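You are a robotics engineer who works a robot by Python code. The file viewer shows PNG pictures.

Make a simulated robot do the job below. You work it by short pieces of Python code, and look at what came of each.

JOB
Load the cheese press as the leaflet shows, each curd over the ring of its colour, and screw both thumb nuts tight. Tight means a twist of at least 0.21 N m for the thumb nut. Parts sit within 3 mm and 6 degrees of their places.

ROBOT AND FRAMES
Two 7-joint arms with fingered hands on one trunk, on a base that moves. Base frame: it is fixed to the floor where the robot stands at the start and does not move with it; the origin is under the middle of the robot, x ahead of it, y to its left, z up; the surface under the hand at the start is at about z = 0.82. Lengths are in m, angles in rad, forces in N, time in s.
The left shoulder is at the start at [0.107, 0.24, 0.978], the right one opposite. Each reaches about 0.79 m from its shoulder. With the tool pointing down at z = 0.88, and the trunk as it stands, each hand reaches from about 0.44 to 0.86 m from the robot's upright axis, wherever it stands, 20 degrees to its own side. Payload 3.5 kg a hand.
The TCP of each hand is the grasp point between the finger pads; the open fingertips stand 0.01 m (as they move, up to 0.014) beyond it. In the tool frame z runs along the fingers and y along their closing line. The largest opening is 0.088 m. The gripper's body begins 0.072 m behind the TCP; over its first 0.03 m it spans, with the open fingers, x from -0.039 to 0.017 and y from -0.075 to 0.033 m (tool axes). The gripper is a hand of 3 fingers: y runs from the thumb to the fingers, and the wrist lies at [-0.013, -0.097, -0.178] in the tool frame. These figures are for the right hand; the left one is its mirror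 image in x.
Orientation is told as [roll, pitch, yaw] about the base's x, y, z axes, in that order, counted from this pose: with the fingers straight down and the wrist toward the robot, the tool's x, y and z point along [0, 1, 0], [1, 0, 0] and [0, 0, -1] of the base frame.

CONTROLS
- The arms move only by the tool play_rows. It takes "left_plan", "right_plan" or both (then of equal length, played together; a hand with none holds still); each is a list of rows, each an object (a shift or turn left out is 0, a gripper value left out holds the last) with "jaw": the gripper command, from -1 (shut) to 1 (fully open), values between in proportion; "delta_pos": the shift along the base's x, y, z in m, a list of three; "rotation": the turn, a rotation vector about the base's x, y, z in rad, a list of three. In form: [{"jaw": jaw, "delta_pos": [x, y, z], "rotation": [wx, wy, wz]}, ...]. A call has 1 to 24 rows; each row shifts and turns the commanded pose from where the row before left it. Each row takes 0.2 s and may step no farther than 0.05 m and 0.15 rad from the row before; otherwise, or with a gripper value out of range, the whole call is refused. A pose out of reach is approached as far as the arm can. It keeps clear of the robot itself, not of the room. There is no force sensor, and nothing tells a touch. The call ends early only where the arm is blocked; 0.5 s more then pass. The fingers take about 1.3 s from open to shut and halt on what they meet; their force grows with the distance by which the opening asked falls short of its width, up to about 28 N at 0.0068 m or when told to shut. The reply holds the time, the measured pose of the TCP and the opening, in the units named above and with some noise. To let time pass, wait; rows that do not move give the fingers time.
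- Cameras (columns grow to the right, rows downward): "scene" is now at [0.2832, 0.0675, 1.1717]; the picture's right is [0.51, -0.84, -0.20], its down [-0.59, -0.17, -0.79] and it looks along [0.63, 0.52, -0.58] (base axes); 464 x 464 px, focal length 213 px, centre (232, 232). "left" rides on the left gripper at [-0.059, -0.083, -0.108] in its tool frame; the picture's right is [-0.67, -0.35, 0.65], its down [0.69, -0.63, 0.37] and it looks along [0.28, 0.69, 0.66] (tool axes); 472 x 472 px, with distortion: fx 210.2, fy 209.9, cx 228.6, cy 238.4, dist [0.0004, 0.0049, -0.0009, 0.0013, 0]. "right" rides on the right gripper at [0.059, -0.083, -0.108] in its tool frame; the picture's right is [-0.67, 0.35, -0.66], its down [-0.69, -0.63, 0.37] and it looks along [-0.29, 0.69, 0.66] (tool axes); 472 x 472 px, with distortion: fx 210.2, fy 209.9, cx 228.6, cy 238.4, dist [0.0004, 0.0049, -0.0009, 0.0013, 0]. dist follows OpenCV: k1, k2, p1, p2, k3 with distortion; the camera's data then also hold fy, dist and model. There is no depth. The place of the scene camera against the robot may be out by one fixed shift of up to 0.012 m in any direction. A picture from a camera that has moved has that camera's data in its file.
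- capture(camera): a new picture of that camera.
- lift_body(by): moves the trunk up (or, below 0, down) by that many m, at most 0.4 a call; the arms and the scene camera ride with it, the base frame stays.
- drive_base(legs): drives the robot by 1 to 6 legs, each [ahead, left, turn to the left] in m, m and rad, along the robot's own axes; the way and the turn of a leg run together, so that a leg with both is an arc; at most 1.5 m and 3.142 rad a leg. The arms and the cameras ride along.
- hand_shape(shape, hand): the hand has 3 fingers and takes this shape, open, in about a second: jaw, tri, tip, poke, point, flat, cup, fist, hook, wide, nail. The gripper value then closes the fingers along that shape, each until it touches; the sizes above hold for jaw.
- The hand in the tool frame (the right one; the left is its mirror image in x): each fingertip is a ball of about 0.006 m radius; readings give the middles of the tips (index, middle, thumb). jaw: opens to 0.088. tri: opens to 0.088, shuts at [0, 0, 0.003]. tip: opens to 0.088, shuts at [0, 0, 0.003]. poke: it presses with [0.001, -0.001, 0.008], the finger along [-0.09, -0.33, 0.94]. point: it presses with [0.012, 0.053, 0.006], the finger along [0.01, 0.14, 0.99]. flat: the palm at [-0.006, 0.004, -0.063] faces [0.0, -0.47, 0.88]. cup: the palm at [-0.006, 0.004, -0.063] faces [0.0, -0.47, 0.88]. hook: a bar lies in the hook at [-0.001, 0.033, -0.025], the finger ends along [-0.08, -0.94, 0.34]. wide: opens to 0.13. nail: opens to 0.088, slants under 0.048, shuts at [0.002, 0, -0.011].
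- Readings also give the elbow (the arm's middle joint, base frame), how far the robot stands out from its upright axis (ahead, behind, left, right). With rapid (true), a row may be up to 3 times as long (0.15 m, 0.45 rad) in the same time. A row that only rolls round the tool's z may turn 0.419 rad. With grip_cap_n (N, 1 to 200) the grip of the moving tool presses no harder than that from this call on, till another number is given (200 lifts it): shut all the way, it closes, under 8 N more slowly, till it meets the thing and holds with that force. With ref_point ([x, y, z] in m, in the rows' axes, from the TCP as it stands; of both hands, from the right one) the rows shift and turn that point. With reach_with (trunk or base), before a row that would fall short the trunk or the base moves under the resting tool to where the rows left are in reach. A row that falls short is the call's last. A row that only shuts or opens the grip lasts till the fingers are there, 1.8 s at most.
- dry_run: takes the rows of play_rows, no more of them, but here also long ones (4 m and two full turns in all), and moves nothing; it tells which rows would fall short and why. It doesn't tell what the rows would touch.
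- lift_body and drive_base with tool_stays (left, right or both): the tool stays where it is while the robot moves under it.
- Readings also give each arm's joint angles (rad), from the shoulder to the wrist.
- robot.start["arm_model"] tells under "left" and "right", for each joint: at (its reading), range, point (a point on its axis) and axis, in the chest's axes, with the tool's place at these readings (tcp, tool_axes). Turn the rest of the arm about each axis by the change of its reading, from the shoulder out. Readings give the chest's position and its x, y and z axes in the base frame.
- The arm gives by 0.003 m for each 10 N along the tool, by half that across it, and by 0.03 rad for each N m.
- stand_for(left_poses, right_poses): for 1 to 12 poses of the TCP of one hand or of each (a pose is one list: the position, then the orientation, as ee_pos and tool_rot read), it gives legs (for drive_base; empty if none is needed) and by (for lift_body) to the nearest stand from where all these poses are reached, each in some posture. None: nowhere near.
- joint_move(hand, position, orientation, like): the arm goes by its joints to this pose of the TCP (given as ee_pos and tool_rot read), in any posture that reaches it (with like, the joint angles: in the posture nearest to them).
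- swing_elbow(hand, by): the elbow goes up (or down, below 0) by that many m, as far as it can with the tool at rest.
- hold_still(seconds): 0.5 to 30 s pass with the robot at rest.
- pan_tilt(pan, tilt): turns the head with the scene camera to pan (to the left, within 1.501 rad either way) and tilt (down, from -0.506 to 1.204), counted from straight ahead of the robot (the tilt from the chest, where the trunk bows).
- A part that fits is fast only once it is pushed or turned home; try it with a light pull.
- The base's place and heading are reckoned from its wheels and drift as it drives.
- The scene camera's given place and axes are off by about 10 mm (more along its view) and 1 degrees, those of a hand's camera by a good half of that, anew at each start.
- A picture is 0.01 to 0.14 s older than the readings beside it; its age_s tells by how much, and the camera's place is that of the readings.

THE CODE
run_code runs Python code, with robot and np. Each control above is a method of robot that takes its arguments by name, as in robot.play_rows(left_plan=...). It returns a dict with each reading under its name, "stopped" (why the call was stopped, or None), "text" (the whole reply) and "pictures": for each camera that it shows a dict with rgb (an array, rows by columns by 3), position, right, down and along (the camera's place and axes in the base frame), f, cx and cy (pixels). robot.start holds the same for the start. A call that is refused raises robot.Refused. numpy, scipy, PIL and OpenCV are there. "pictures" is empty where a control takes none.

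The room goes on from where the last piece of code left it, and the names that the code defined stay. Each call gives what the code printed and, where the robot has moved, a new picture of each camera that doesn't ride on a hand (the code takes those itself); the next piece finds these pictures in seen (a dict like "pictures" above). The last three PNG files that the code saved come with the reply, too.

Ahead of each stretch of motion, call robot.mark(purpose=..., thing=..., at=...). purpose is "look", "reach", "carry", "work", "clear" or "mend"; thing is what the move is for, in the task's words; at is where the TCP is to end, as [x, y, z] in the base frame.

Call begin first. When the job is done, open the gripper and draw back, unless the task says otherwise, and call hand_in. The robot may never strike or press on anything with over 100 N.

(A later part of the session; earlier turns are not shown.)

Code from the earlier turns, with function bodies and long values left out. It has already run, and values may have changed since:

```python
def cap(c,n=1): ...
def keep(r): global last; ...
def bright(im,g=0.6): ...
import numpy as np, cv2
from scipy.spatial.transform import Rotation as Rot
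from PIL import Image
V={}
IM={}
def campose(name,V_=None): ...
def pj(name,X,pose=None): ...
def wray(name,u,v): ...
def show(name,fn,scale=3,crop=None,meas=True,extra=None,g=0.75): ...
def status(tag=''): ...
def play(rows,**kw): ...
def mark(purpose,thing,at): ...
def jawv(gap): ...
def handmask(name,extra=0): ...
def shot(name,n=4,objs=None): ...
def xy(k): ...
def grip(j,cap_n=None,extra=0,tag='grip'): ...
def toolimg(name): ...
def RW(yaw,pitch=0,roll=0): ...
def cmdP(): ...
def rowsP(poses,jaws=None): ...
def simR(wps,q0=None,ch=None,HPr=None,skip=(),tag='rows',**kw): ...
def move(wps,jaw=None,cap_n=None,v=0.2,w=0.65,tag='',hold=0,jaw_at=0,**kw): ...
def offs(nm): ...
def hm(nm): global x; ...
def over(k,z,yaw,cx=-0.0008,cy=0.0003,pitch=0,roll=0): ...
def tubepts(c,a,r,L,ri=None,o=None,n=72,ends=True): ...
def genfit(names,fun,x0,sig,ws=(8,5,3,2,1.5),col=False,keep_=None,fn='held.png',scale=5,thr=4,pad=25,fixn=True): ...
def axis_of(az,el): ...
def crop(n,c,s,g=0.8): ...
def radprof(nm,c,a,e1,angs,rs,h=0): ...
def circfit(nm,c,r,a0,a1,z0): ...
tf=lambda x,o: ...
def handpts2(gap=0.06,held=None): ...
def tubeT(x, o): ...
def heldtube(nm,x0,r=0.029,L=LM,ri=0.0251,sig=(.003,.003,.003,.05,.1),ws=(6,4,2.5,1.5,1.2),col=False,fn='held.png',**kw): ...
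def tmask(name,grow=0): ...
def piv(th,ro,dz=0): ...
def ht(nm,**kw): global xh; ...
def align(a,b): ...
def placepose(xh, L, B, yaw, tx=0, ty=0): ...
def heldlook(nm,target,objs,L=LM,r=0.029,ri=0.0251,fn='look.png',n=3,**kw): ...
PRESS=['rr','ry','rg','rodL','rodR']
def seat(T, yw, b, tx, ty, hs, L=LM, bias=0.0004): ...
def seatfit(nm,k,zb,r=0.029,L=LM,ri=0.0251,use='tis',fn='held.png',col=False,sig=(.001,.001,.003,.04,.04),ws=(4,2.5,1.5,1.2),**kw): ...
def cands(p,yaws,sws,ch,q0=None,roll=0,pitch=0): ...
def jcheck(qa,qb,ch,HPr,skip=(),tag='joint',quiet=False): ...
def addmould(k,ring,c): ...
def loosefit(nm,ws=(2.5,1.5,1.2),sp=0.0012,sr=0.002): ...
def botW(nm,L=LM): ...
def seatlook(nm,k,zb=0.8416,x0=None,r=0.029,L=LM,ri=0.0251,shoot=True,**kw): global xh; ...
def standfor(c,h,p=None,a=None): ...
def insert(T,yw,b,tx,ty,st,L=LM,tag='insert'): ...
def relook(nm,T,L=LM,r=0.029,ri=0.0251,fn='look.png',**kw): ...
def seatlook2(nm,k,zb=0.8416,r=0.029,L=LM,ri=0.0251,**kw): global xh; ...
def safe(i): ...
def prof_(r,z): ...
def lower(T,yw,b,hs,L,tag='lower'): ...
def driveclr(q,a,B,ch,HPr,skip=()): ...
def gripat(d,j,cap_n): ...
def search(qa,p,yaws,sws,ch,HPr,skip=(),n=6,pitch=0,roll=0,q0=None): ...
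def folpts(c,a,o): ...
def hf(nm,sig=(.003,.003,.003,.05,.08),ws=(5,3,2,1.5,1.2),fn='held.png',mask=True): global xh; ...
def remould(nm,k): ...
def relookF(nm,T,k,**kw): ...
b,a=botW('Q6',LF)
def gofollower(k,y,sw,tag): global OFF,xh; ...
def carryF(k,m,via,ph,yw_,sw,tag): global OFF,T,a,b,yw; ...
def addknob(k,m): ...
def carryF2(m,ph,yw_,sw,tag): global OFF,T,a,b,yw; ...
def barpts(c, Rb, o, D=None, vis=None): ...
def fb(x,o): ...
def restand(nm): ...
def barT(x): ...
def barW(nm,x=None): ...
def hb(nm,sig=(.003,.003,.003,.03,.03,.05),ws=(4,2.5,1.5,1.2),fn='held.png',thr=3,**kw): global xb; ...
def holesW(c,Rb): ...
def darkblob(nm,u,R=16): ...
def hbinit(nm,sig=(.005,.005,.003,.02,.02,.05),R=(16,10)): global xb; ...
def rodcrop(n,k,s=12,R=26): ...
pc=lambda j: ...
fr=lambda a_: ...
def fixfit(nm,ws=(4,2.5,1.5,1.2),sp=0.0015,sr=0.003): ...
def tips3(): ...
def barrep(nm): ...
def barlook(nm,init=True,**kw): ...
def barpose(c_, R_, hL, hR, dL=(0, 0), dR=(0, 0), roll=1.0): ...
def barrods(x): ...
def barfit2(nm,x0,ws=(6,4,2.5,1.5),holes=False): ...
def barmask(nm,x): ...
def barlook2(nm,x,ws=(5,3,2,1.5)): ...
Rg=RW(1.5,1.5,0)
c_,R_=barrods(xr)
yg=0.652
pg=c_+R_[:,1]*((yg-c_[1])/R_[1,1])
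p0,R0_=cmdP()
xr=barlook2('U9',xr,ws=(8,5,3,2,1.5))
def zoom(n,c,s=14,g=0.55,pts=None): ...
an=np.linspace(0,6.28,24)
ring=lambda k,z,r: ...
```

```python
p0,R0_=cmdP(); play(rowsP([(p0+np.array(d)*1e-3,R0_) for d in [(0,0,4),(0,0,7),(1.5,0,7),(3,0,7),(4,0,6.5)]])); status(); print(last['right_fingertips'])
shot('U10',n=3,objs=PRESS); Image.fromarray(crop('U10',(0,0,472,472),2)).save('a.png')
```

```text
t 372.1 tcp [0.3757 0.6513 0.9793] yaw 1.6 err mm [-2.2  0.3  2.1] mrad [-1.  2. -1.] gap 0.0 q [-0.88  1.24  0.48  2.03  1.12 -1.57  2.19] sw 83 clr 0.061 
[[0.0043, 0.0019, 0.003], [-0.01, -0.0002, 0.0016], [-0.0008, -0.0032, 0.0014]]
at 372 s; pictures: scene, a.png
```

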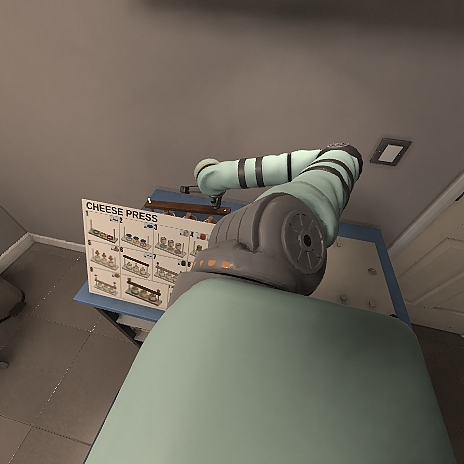

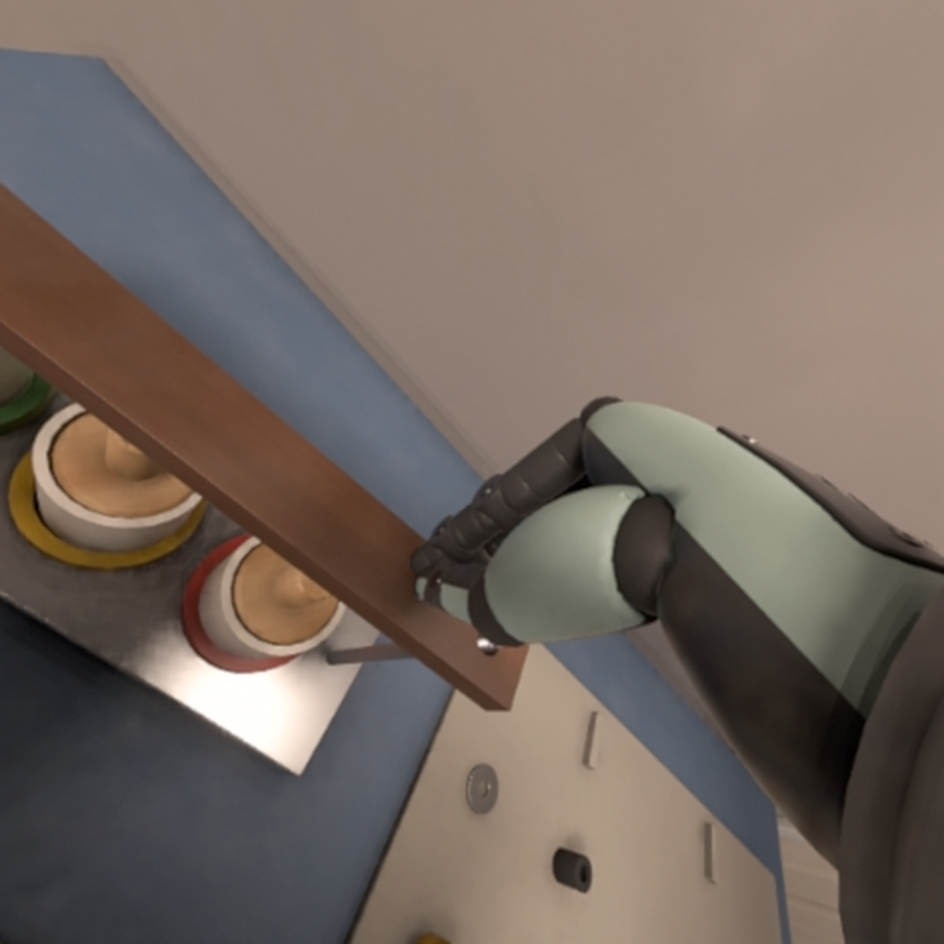

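```python
xr=barlook2('U10',xr,ws=(4,3,2,1.5))
Image.fromarray(np.hstack([zoom('U8',(215,300,270,360),16),zoom('U10',(215,300,270,360),16)])).save('a.png')
show('U10','look.png',2)
```

```text
{'U10': (173, 0.19)}
fit [-0.0306 -0.0089  0.0081 -0.0006 -0.     -0.0017] sd [0.0009 0.0005 0.0088 0.0004 0.0004 0.0003] n 112 res 0.08
top face under the tips, mm: L -24.5 R -2.8 roll 0.5 slant 4.42
bar top under the hand, tool mm [-0.7 -2.8  9.3] offs [-0.8 -0.1  1.8]
at 372 s; pictures: held.png, a.png, look.png
```

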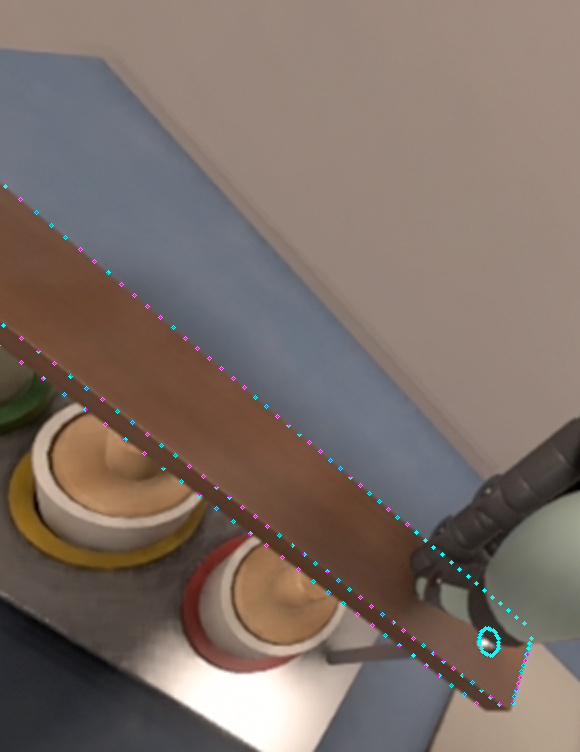

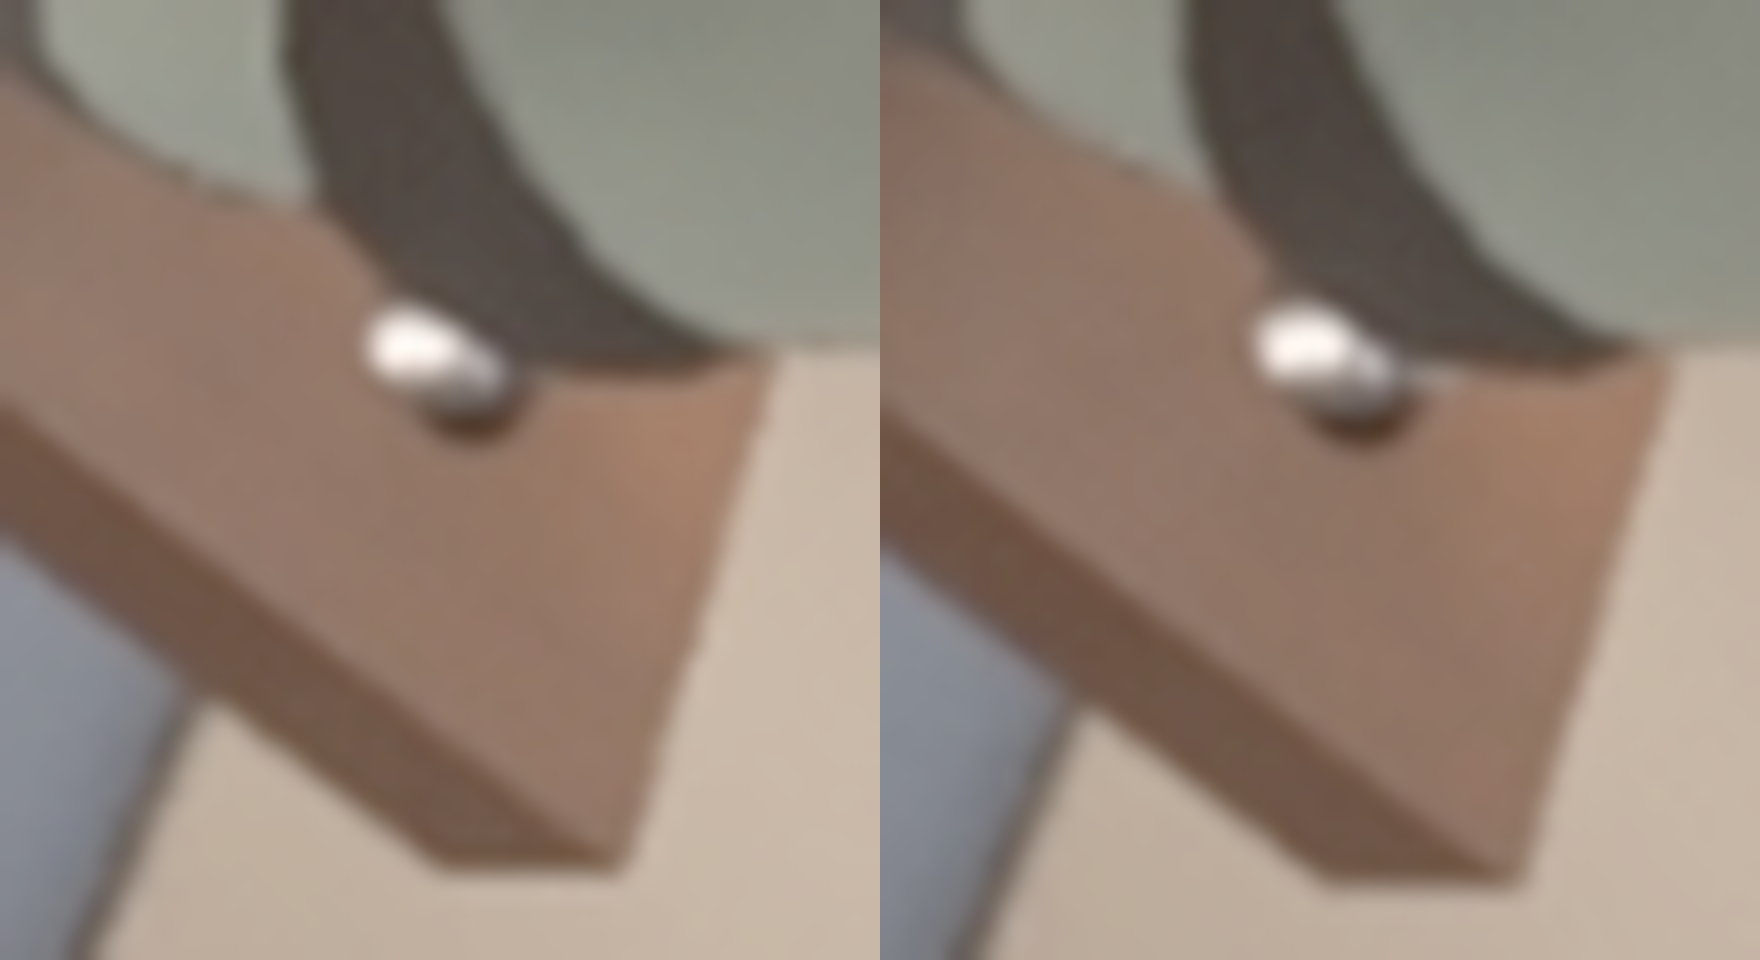

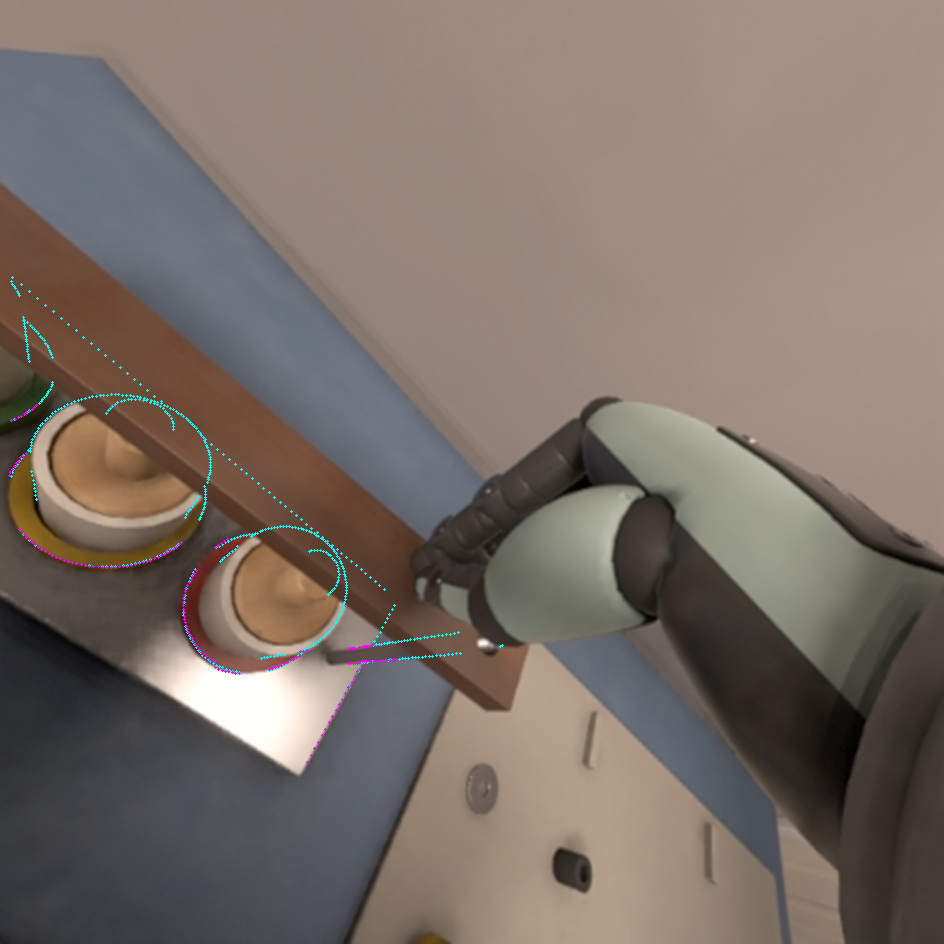

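```python
xr=np.array([-0.0325,-0.009,0.0,-0.0003,0,-0.0015]); c_,R_=barrods(xr); yg=0.8555; pg=c_+R_[:,1]*((yg-c_[1])/R_[1,1]); print(pg)
p0,R0_=cmdP()
for pit in (1.5,5):
    Rg=RW(1.5,pit,0)
    wps=[(np.r_[0.376,0.655,0.989],R0_,0.05),(np.r_[0.372,0.80,0.985],Rg,0.15),(np.r_[pg[:2],0.975],Rg,0.1),(pg-[0,0,0.0045],Rg,0.06)]
    simR(wps+[(np.r_[pg[:2],0.928],Rg)],HPr=handpts2(0.052),skip=('rr','ry','rg'))
```

```text
[0.3698 0.8555 0.9522]
rows leaf 0.036 obj 0.026 (end 0.026) margin 0.27 j1 sw 83>98 [ 0.21  1.18 -0.34  1.46  1.11 -1.73  2.22]
rows leaf 0.046 obj 0.027 (end 0.027) margin 0.27 j1 sw 83>99 [ 0.21  1.19 -0.32  1.43  1.17 -1.7   2.16]
at 372 s; pictures: none, as the robot has not moved
```

```python
mark('mend','bar',(pg[0],pg[1],0.948)); Rg=RW(1.5,3,0); OFF=np.array([0.001,0,0])
wps=[(np.r_[0.376,0.657,0.989],R0_,0.05),(np.r_[0.371,0.80,0.99],Rg,0.15),(np.r_[pg[:2],0.982]-OFF,Rg,0.09),(pg-[0,0,0.004]-OFF,Rg,0.05)]
move(wps,jaw=jawv(0.054),jaw_at=2,cap_n=10,tag='left end')
shot('U11',n=4,objs=PRESS); Image.fromarray(crop('U11',(0,0,472,472),2)).save('a.png'); xr=barlook2('U11',xr)
```

```text
left end t 375.7 tcp [0.3687 0.8571 0.948 ] yaw 1.3 err mm [-0.1  1.6 -0.2] mrad [-2. -3.  3.] gap 0.0541 q [ 0.19  1.22 -0.29  1.5   1.19 -1.78  2.22] sw 99 clr 0.049 
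{'U11': (213, 0.2)}
fit [-0.0322 -0.0082  0.0123 -0.0006  0.0003 -0.0016] sd [0.0008 0.0009 0.01   0.0004 0.0002 0.0004] n 121 res 0.1
top face under the tips, mm: L -26.1 R -2.1 roll 0.7 slant 4.90
bar top under the hand, tool mm [ 0.4  0.5 -4.5] offs [ 0.1  1.2 -0.2]
at 376 s; pictures: scene, a.png, held.png
```

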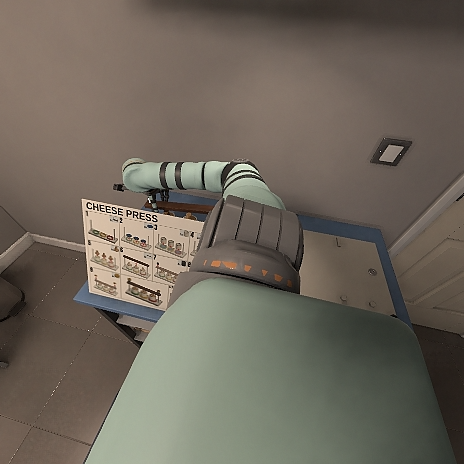

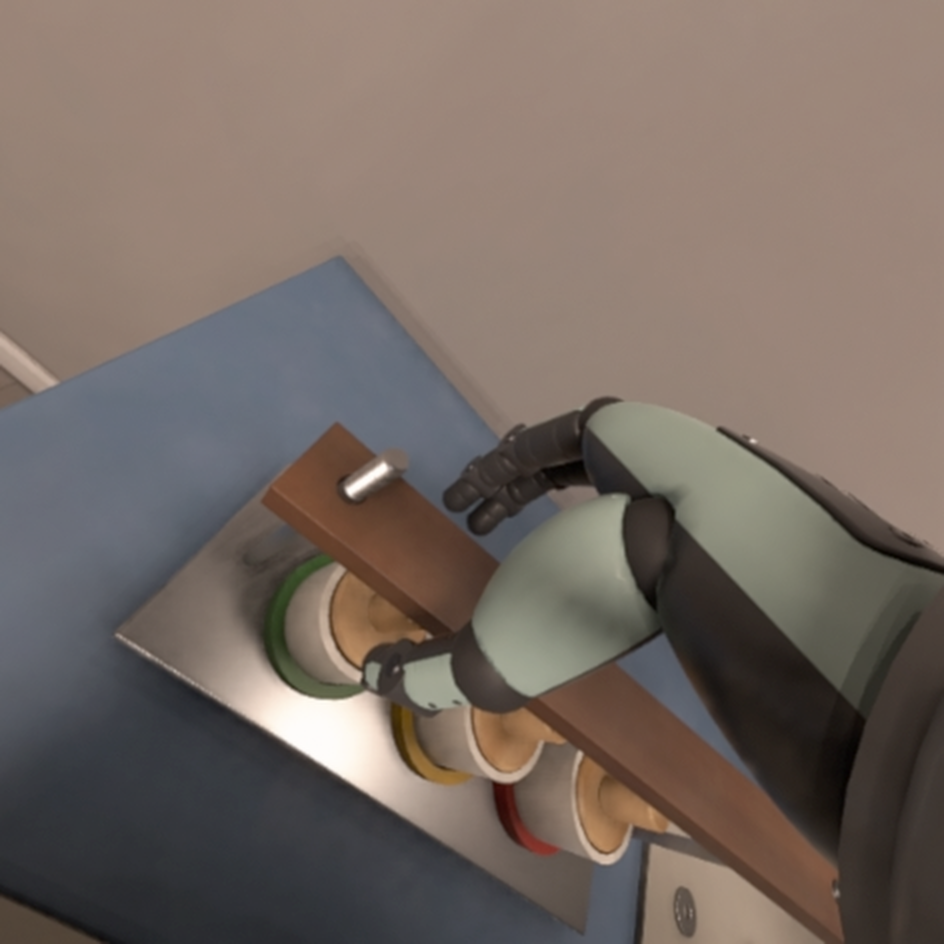

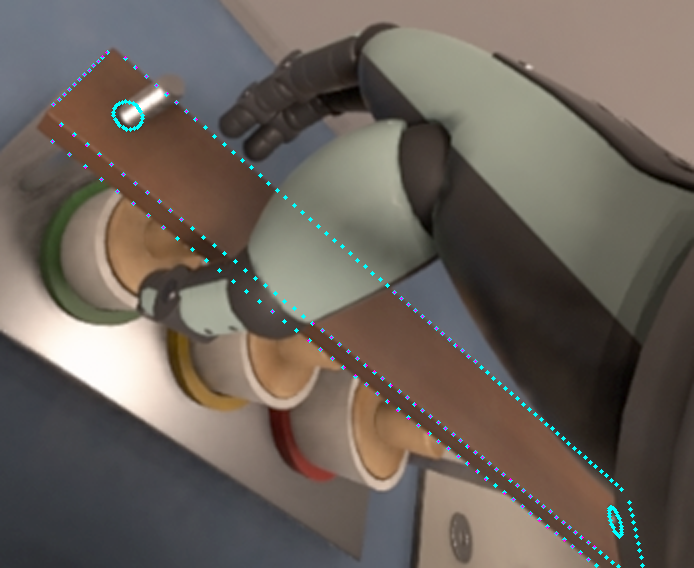

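```python
gripat([0,0.001,0],-1,14)
p0,R0_=cmdP(); ax_=np.array([1.,0,0])
def rollx(R_,deg): return Rot.from_rotvec(np.radians(deg)*np.array([np.cos(0.026),np.sin(0.026),0])).as_matrix()@R_
play(rowsP([(p0+[0.0005*f,0,0.012*f],rollx(R0_,2.0*f)) for f in (0.15,0.4,0.7,1.0)])); status(); print(last['right_fingertips'])
shot('U12',n=4,objs=PRESS); Image.fromarray(crop('U12',(0,0,472,472),2)).save('a.png')
x0=xr.copy(); x0[0]+=0.013; xr=barlook2('U12',x0,ws=(8,5,3,2,1.5))
```

```text
grip t 377.9 tcp [0.3702 0.856  0.9473] yaw 1.3 err mm [ 0.4  0.5 -0.9] mrad [-2. -3.  3.] gap 0.0267 q [ 0.19  1.22 -0.29  1.5   1.18 -1.77  2.22] sw 99 clr 0.050 
   tips [[0.0047, 0.0189, 0.0033], [-0.0086, 0.0192, 0.0035], [0.0, -0.0207, 0.0027]]
 t 379.2 tcp [0.3725 0.8565 0.9612] yaw 1.5 err mm [2.2 1.  1. ] mrad [-4. -3.  2.] gap 0.0176 q [ 0.16  1.25 -0.25  1.53  1.2  -1.75  2.22] sw 98 clr 0.060 
[[0.0045, 0.0075, 0.0007], [-0.0091, 0.0137, 0.0027], [0.0005, -0.004, -0.0015]]
{'U12': (204, 0.19)}
fit [-0.0312 -0.0084 -0.0144 -0.0008 -0.0002 -0.0014] sd [0.0009 0.001  0.0108 0.0004 0.0002 0.0004] n 157 res 0.08
top face under the tips, mm: L -25.1 R -2.3 roll -0.8 slant 4.66
bar top under the hand, tool mm [-1.  -4.2  8.6] offs [3.6 0.7 1.7]
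at 380 s; pictures: scene, a.png, held.png
```

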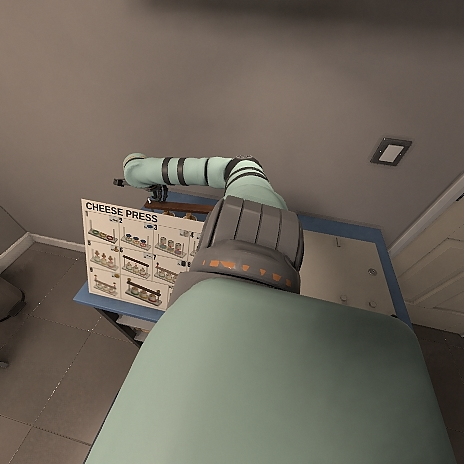

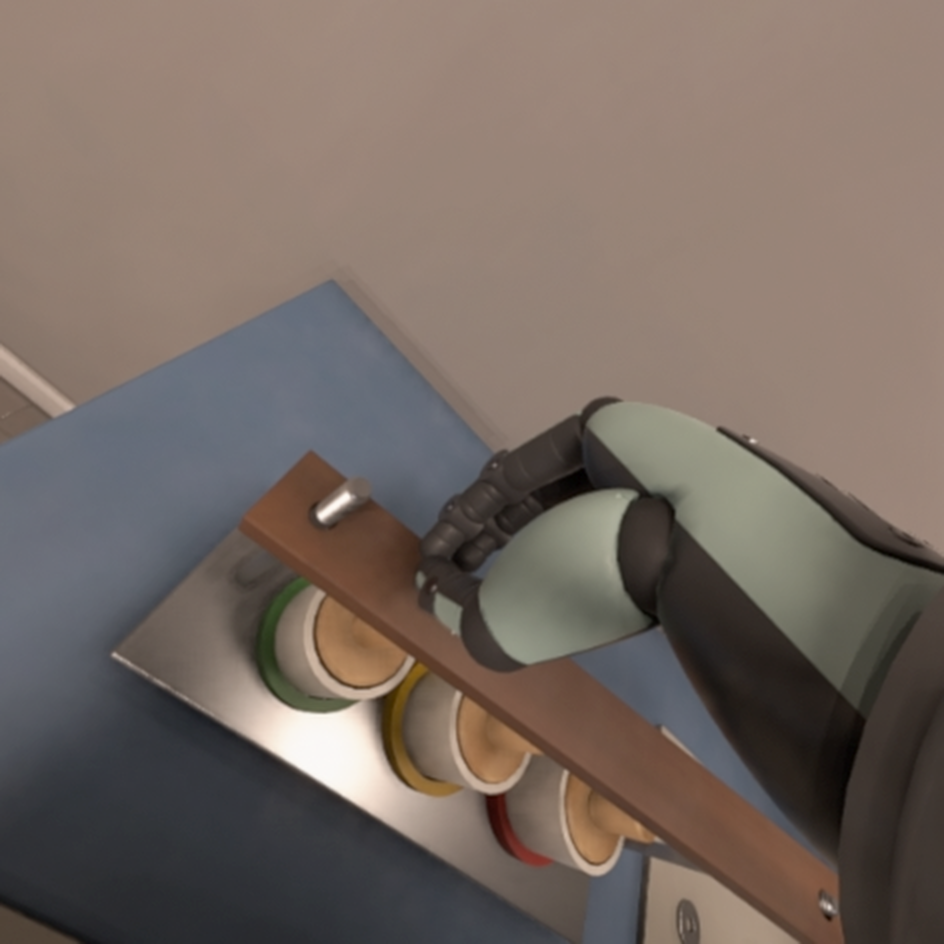

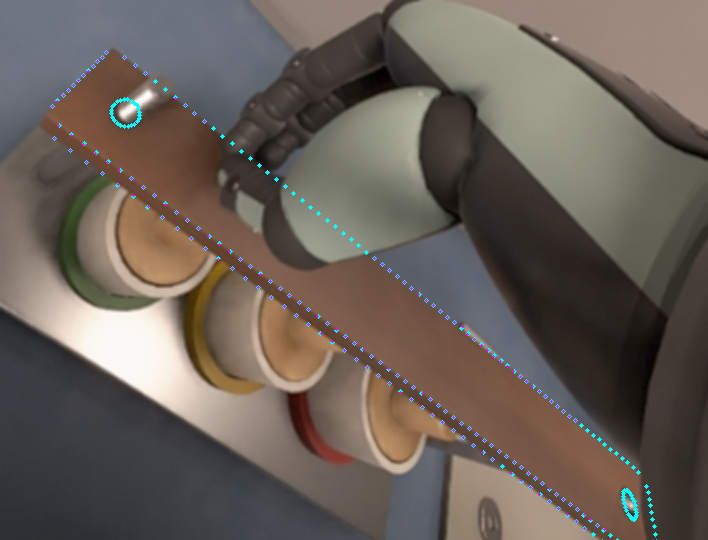

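```python
def zc(n,P,R=22,s=20,g=0.6):
    u=pj(n,P)[0].round().astype(int); c=np.clip(u,R,471-R); return zoom(n,(c[0]-R,c[1]-R,c[0]+R,c[1]+R),s,g)
shot('U13',n=12,objs=PRESS)
for i in range(6): V[f'iU13_{i}']=V[f'iU12_{i}']
Image.fromarray(np.vstack([np.hstack([zc('U11',np.r_[xy('rodL'),0.958]),zc('U13',np.r_[xy('rodL'),0.958])]),np.hstack([zc('U13',np.r_[xy('rodR'),0.972],11,40),zc('U5',np.r_[xy('rodR'),0.972],11,40)])])).save('a.png')
```

```text
at 384 s; pictures: a.png
```

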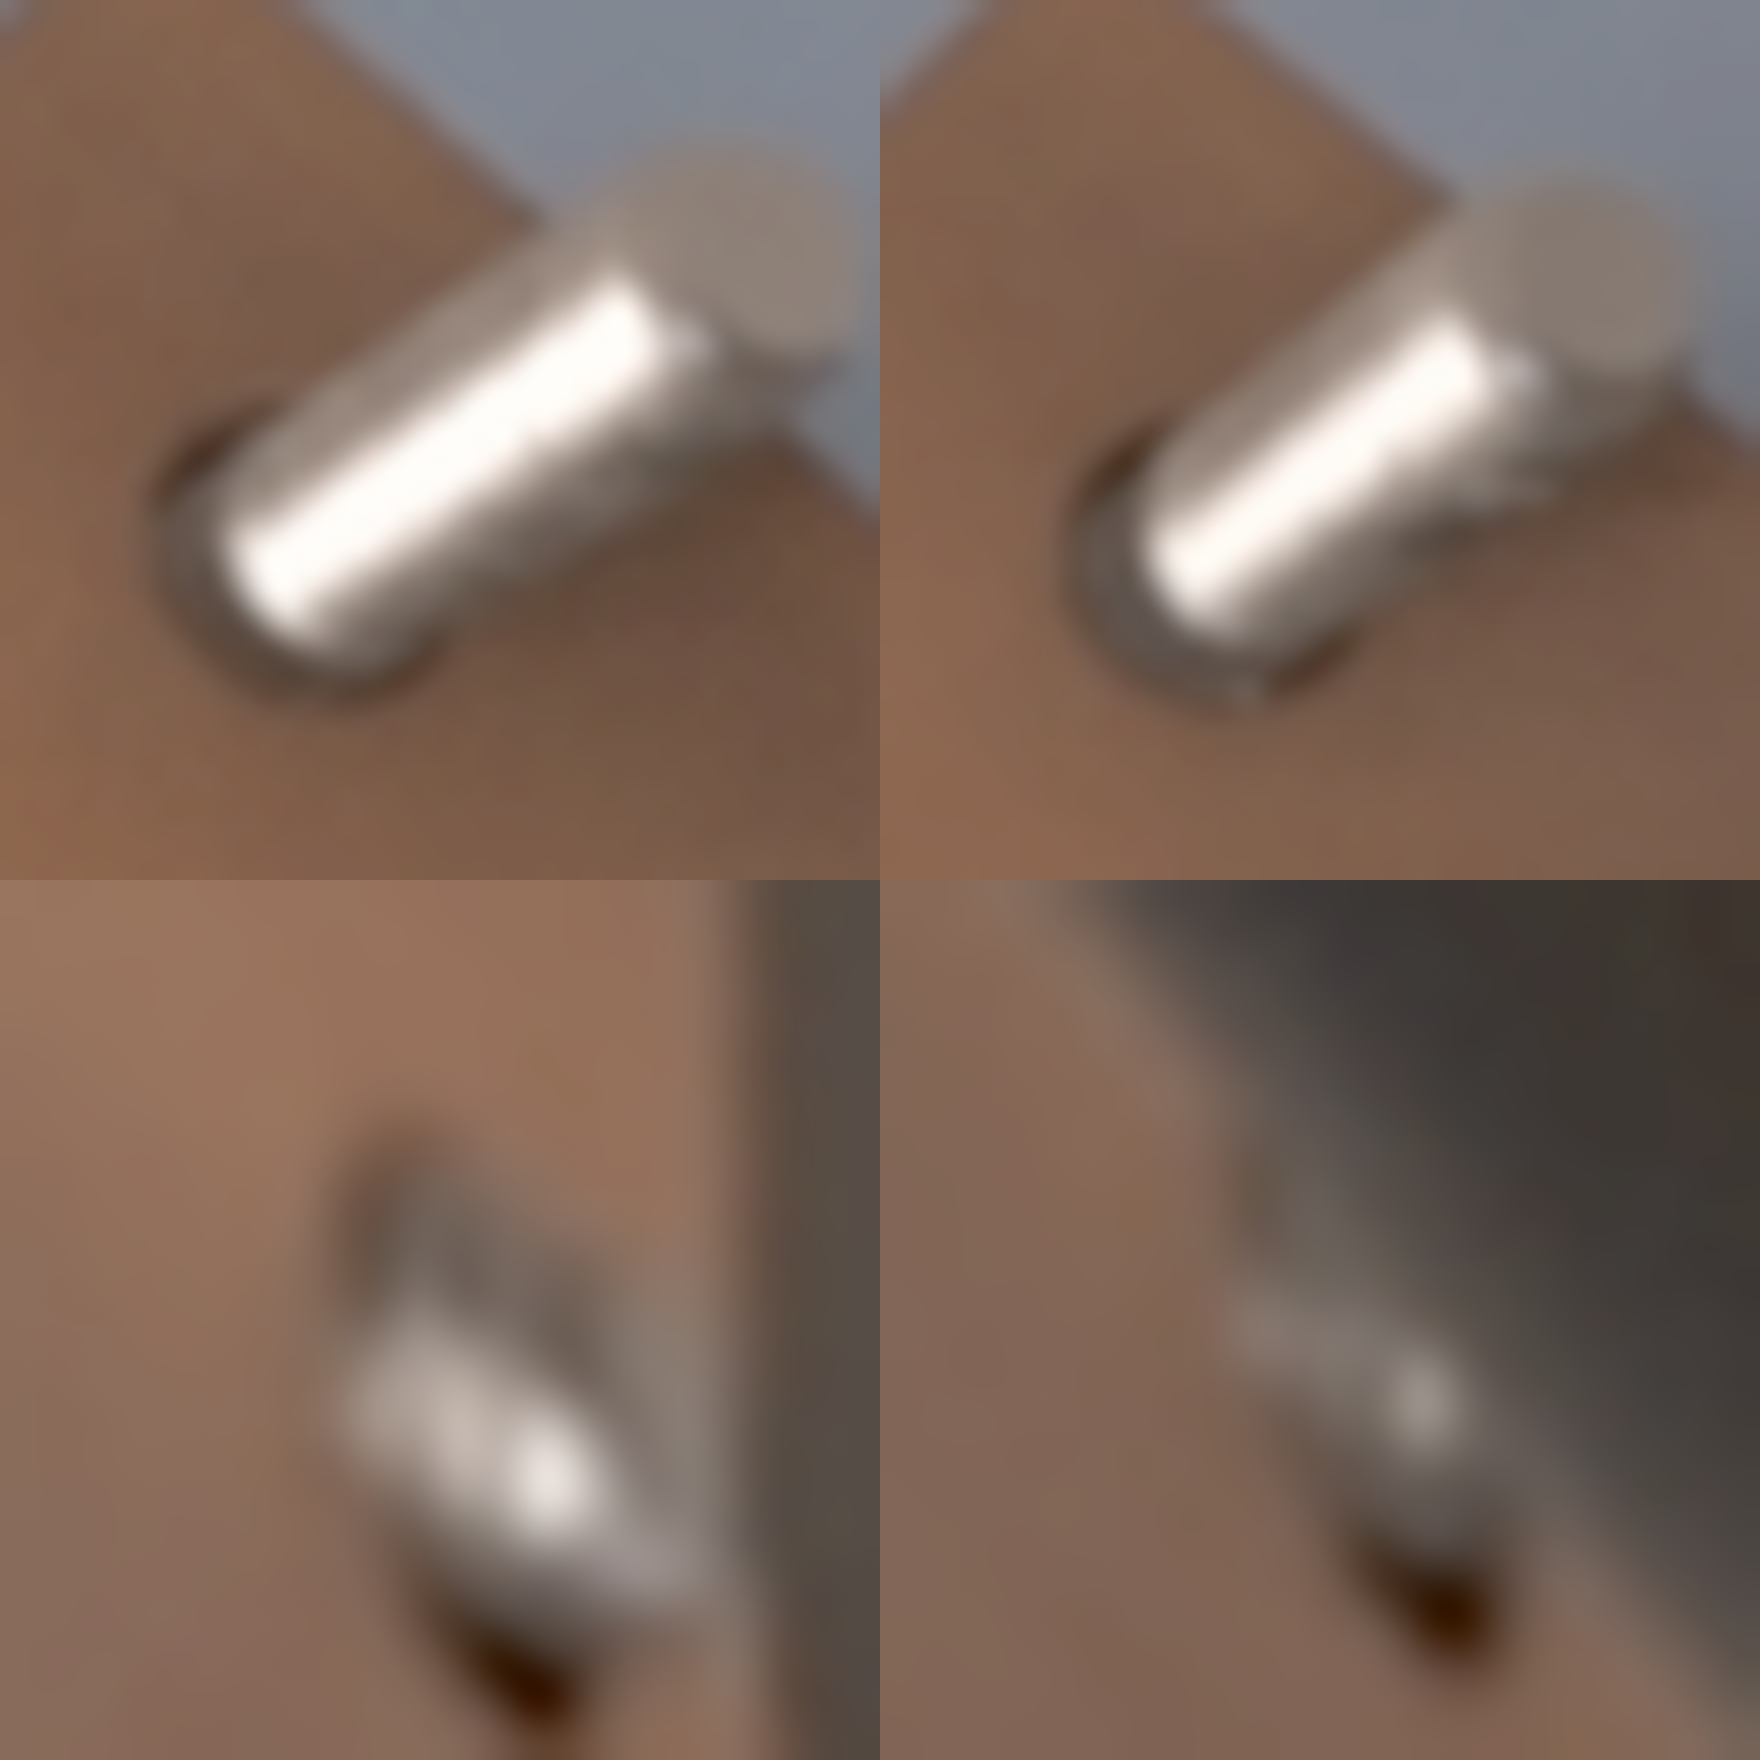

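```python
grip(jawv(0.054),28)
Rg=RW(1.5,3,0); pg=np.array([0.3698,0.8565,0.9515])
move([(pg+[0.0,0,-0.0125],Rg,0.06)],tag='under')
shot('U14',n=3,objs=PRESS); xr=barlook2('U14',np.array([-0.0325,-0.0085,0,-0.0005,0,-0.0015]))
```

```text
grip t 387.2 tcp [0.3709 0.8567 0.9591] yaw 1.5 err mm [ 0.6  1.2 -1.1] mrad [ 1. -4.  2.] gap 0.053 q [ 0.16  1.25 -0.25  1.54  1.2  -1.76  2.22] sw 98 clr 0.057 
   tips [[0.0058, 0.0332, 0.0036], [-0.0103, 0.0335, 0.0031], [0.0006, -0.0338, 0.0024]]
under t 388.0 tcp [0.3689 0.8574 0.9379] yaw 1.2 err mm [-0.9  0.9 -1.1] mrad [-0.  3.  5.] gap 0.0531 q [ 0.2   1.2  -0.3   1.48  1.15 -1.75  2.21] sw 99 clr 0.046 
{'U14': (214, 0.2)}
fit [-0.0319 -0.0084  0.0317 -0.0007  0.0004 -0.0016] sd [0.0007 0.001  0.0097 0.0004 0.0001 0.0004] n 108 res 0.09
top face under the tips, mm: L -25.8 R -2.3 roll 1.8 slant 4.78
bar top under the hand, tool mm [  1.3  -1.6 -15.2] offs [ 0.6  2.1 -1.8]
at 388 s; pictures: scene, held.png
```

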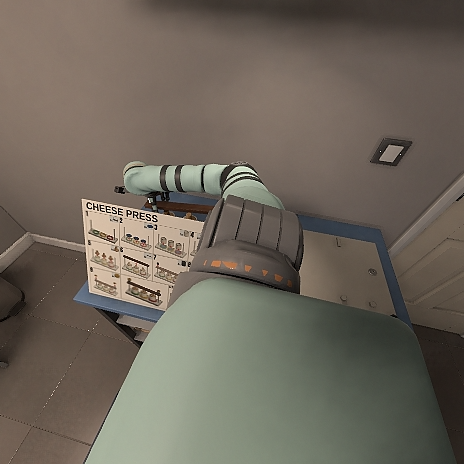

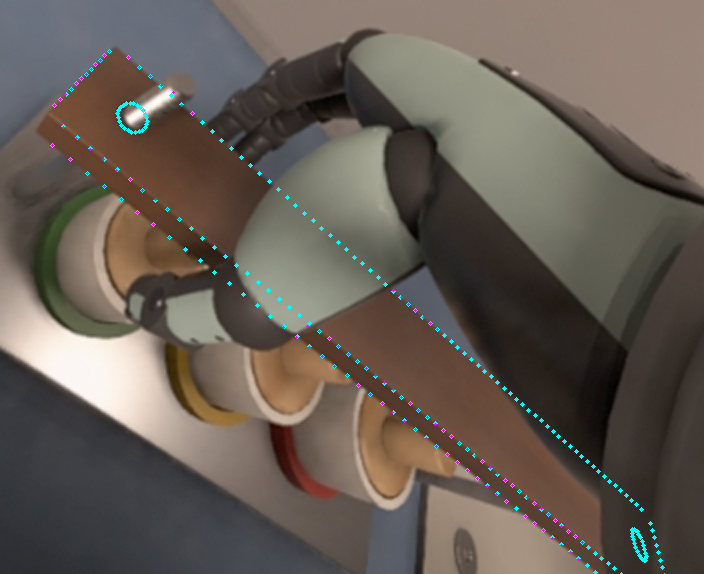

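```python
grip(-1,25)
p0,R0_=cmdP()
play(rowsP([(p0+[0,0,h*1e-3],R0_) for h in (2,4.5,7,9.5,12)])); status(); print(last['right_fingertips'])
shot('U15',n=3,objs=PRESS); Image.fromarray(crop('U15',(0,0,472,472),2)).save('a.png')
```

```text
grip t 389.7 tcp [0.3698 0.8567 0.9362] yaw 1.2 err mm [ 0.   0.2 -2.8] mrad [-0.  3.  5.] gap 0.0248 q [ 0.19  1.2  -0.3   1.48  1.15 -1.75  2.21] sw 99 clr 0.045 
   tips [[0.0046, 0.015, 0.003], [-0.0084, 0.013, 0.0015], [-0.0004, -0.0184, 0.0022]]
 t 391.1 tcp [0.3702 0.8535 0.942 ] yaw 1.3 err mm [ 0.4 -3.  -9. ] mrad [12. -4.  3.] gap 0.0174 q [ 0.18  1.22 -0.28  1.5   1.19 -1.77  2.21] sw 99 clr 0.051 
[[0.0067, 0.0152, 0.0028], [-0.0087, 0.0097, 0.0016], [0.0011, -0.0176, 0.0025]]
at 391 s; pictures: scene, a.png
```

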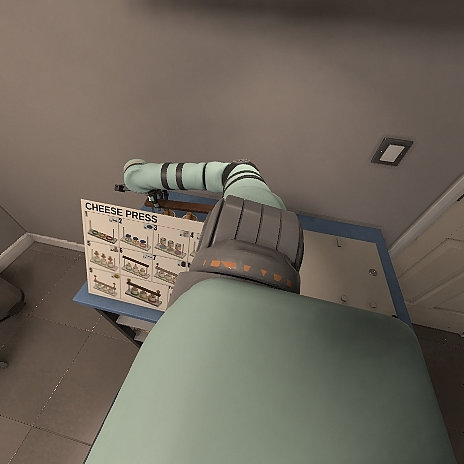

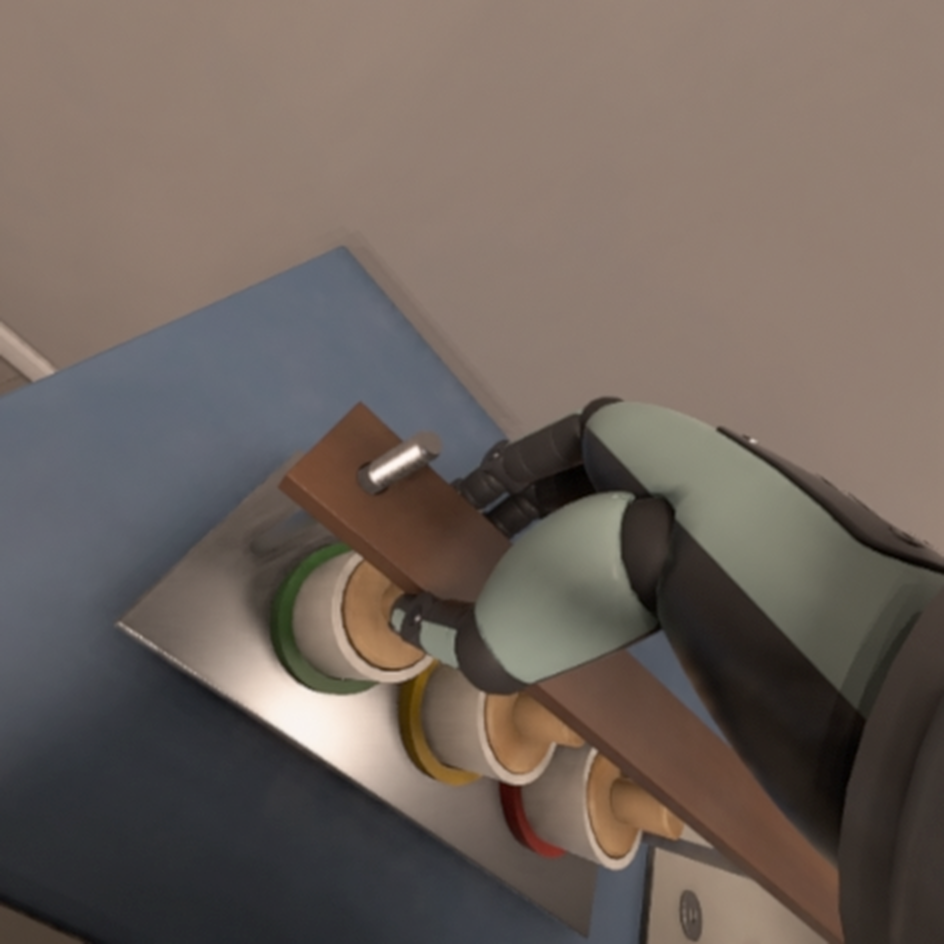

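```python
import inspect
try:
    xr2=barlook2('U15',xr)
    print(xr2)
except Exception as e:
    print('err',e)
status()
```

```text
{'U15': (167, 0.4)}
fit [-0.0324 -0.0151 -0.0732 -0.0008  0.0004 -0.0019] sd [0.0016 0.0016 0.0446 0.0005 0.0003 0.0005] n 100 res 4.58
top face under the tips, mm: L -26.3 R -9.0 roll -4.2 slant 3.52
bar top under the hand, tool mm [  0.6  -2.4 -11.1] offs [  0.7  -1.1 -10.8]
[-0.0324 -0.0151 -0.0732 -0.0008  0.0004 -0.0019]
 t 391.1 tcp [0.3702 0.8535 0.942 ] yaw 1.3 err mm [ 0.4 -3.  -9. ] mrad [12. -4.  3.] gap 0.0174 q [ 0.18  1.22 -0.28  1.5   1.19 -1.77  2.21] sw 99 clr 0.051
at 391 s; pictures: held.png
```

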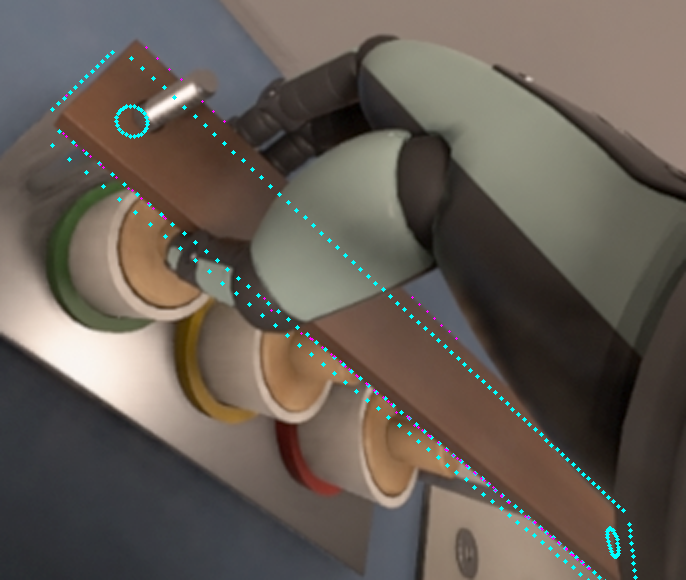

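```python
from PIL import Image
p=shot('U16')
s=cap('scene',4)
Image.fromarray(cv2.resize(bright(p['rgb'],0.8),None,fx=2.2,fy=2.2,interpolation=cv2.INTER_LANCZOS4)).save('a.png')
Image.fromarray(cv2.resize(bright(s['rgb'],0.8),None,fx=2.2,fy=2.2,interpolation=cv2.INTER_LANCZOS4)).save('b.png')
Image.fromarray(cv2.resize(bright(IM['U14']['p']['rgb'],0.8),None,fx=2.2,fy=2.2,interpolation=cv2.INTER_LANCZOS4)).save('c.png')
status()
```

```text
t 391.1 tcp [0.3702 0.8535 0.942 ] yaw 1.3 err mm [ 0.4 -3.  -9. ] mrad [12. -4.  3.] gap 0.0174 q [ 0.18  1.22 -0.28  1.5   1.19 -1.77  2.21] sw 99 clr 0.051
at 391 s; pictures: a.png, b.png, c.png
```

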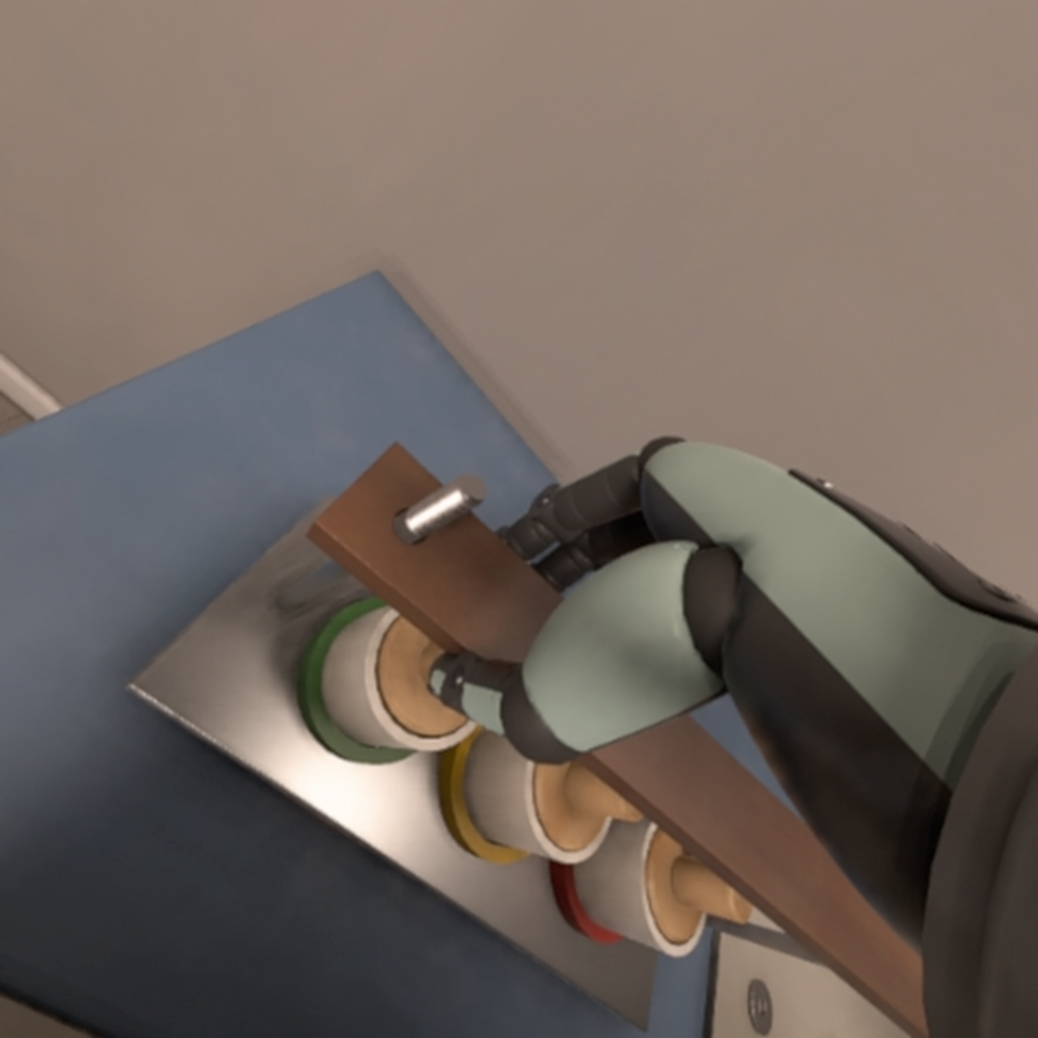

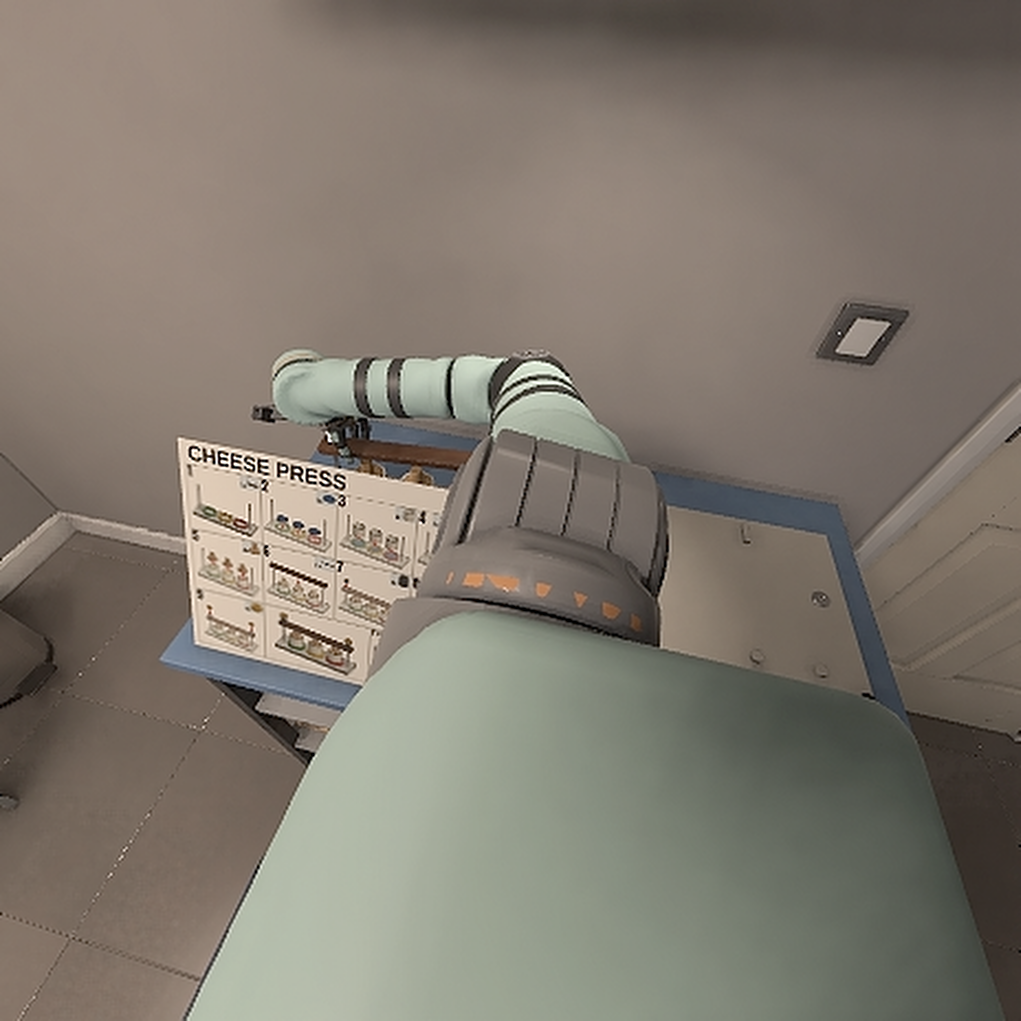

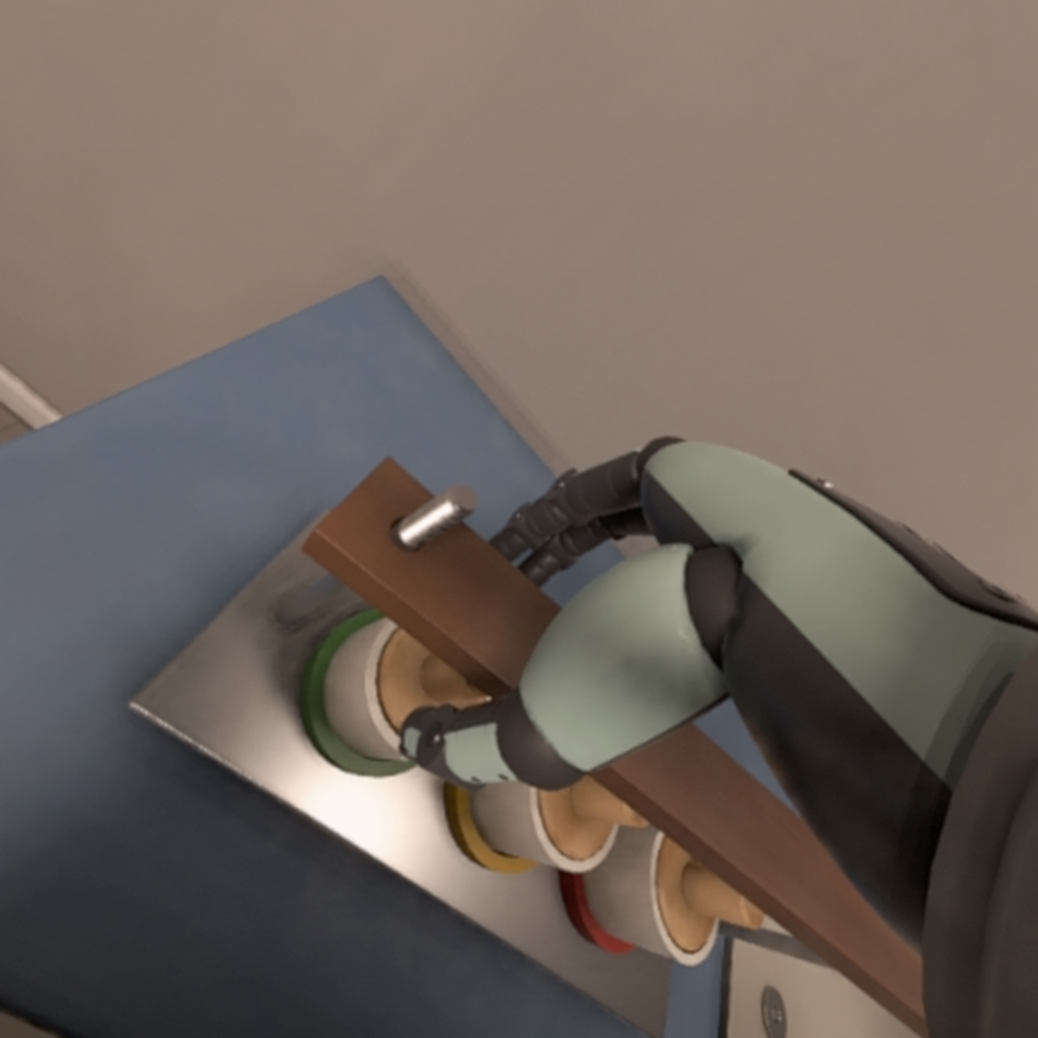

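```python
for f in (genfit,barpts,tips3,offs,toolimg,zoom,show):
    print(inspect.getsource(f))
a=crop('U14',(120,185,260,325),6); b=crop('U16',(120,185,260,325),6)
Image.fromarray(np.hstack([a,b])).save('a.png')
```

```text
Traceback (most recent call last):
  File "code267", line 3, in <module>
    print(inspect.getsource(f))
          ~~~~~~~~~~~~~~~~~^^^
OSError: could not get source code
at 391 s; pictures: none, as the robot has not moved
```

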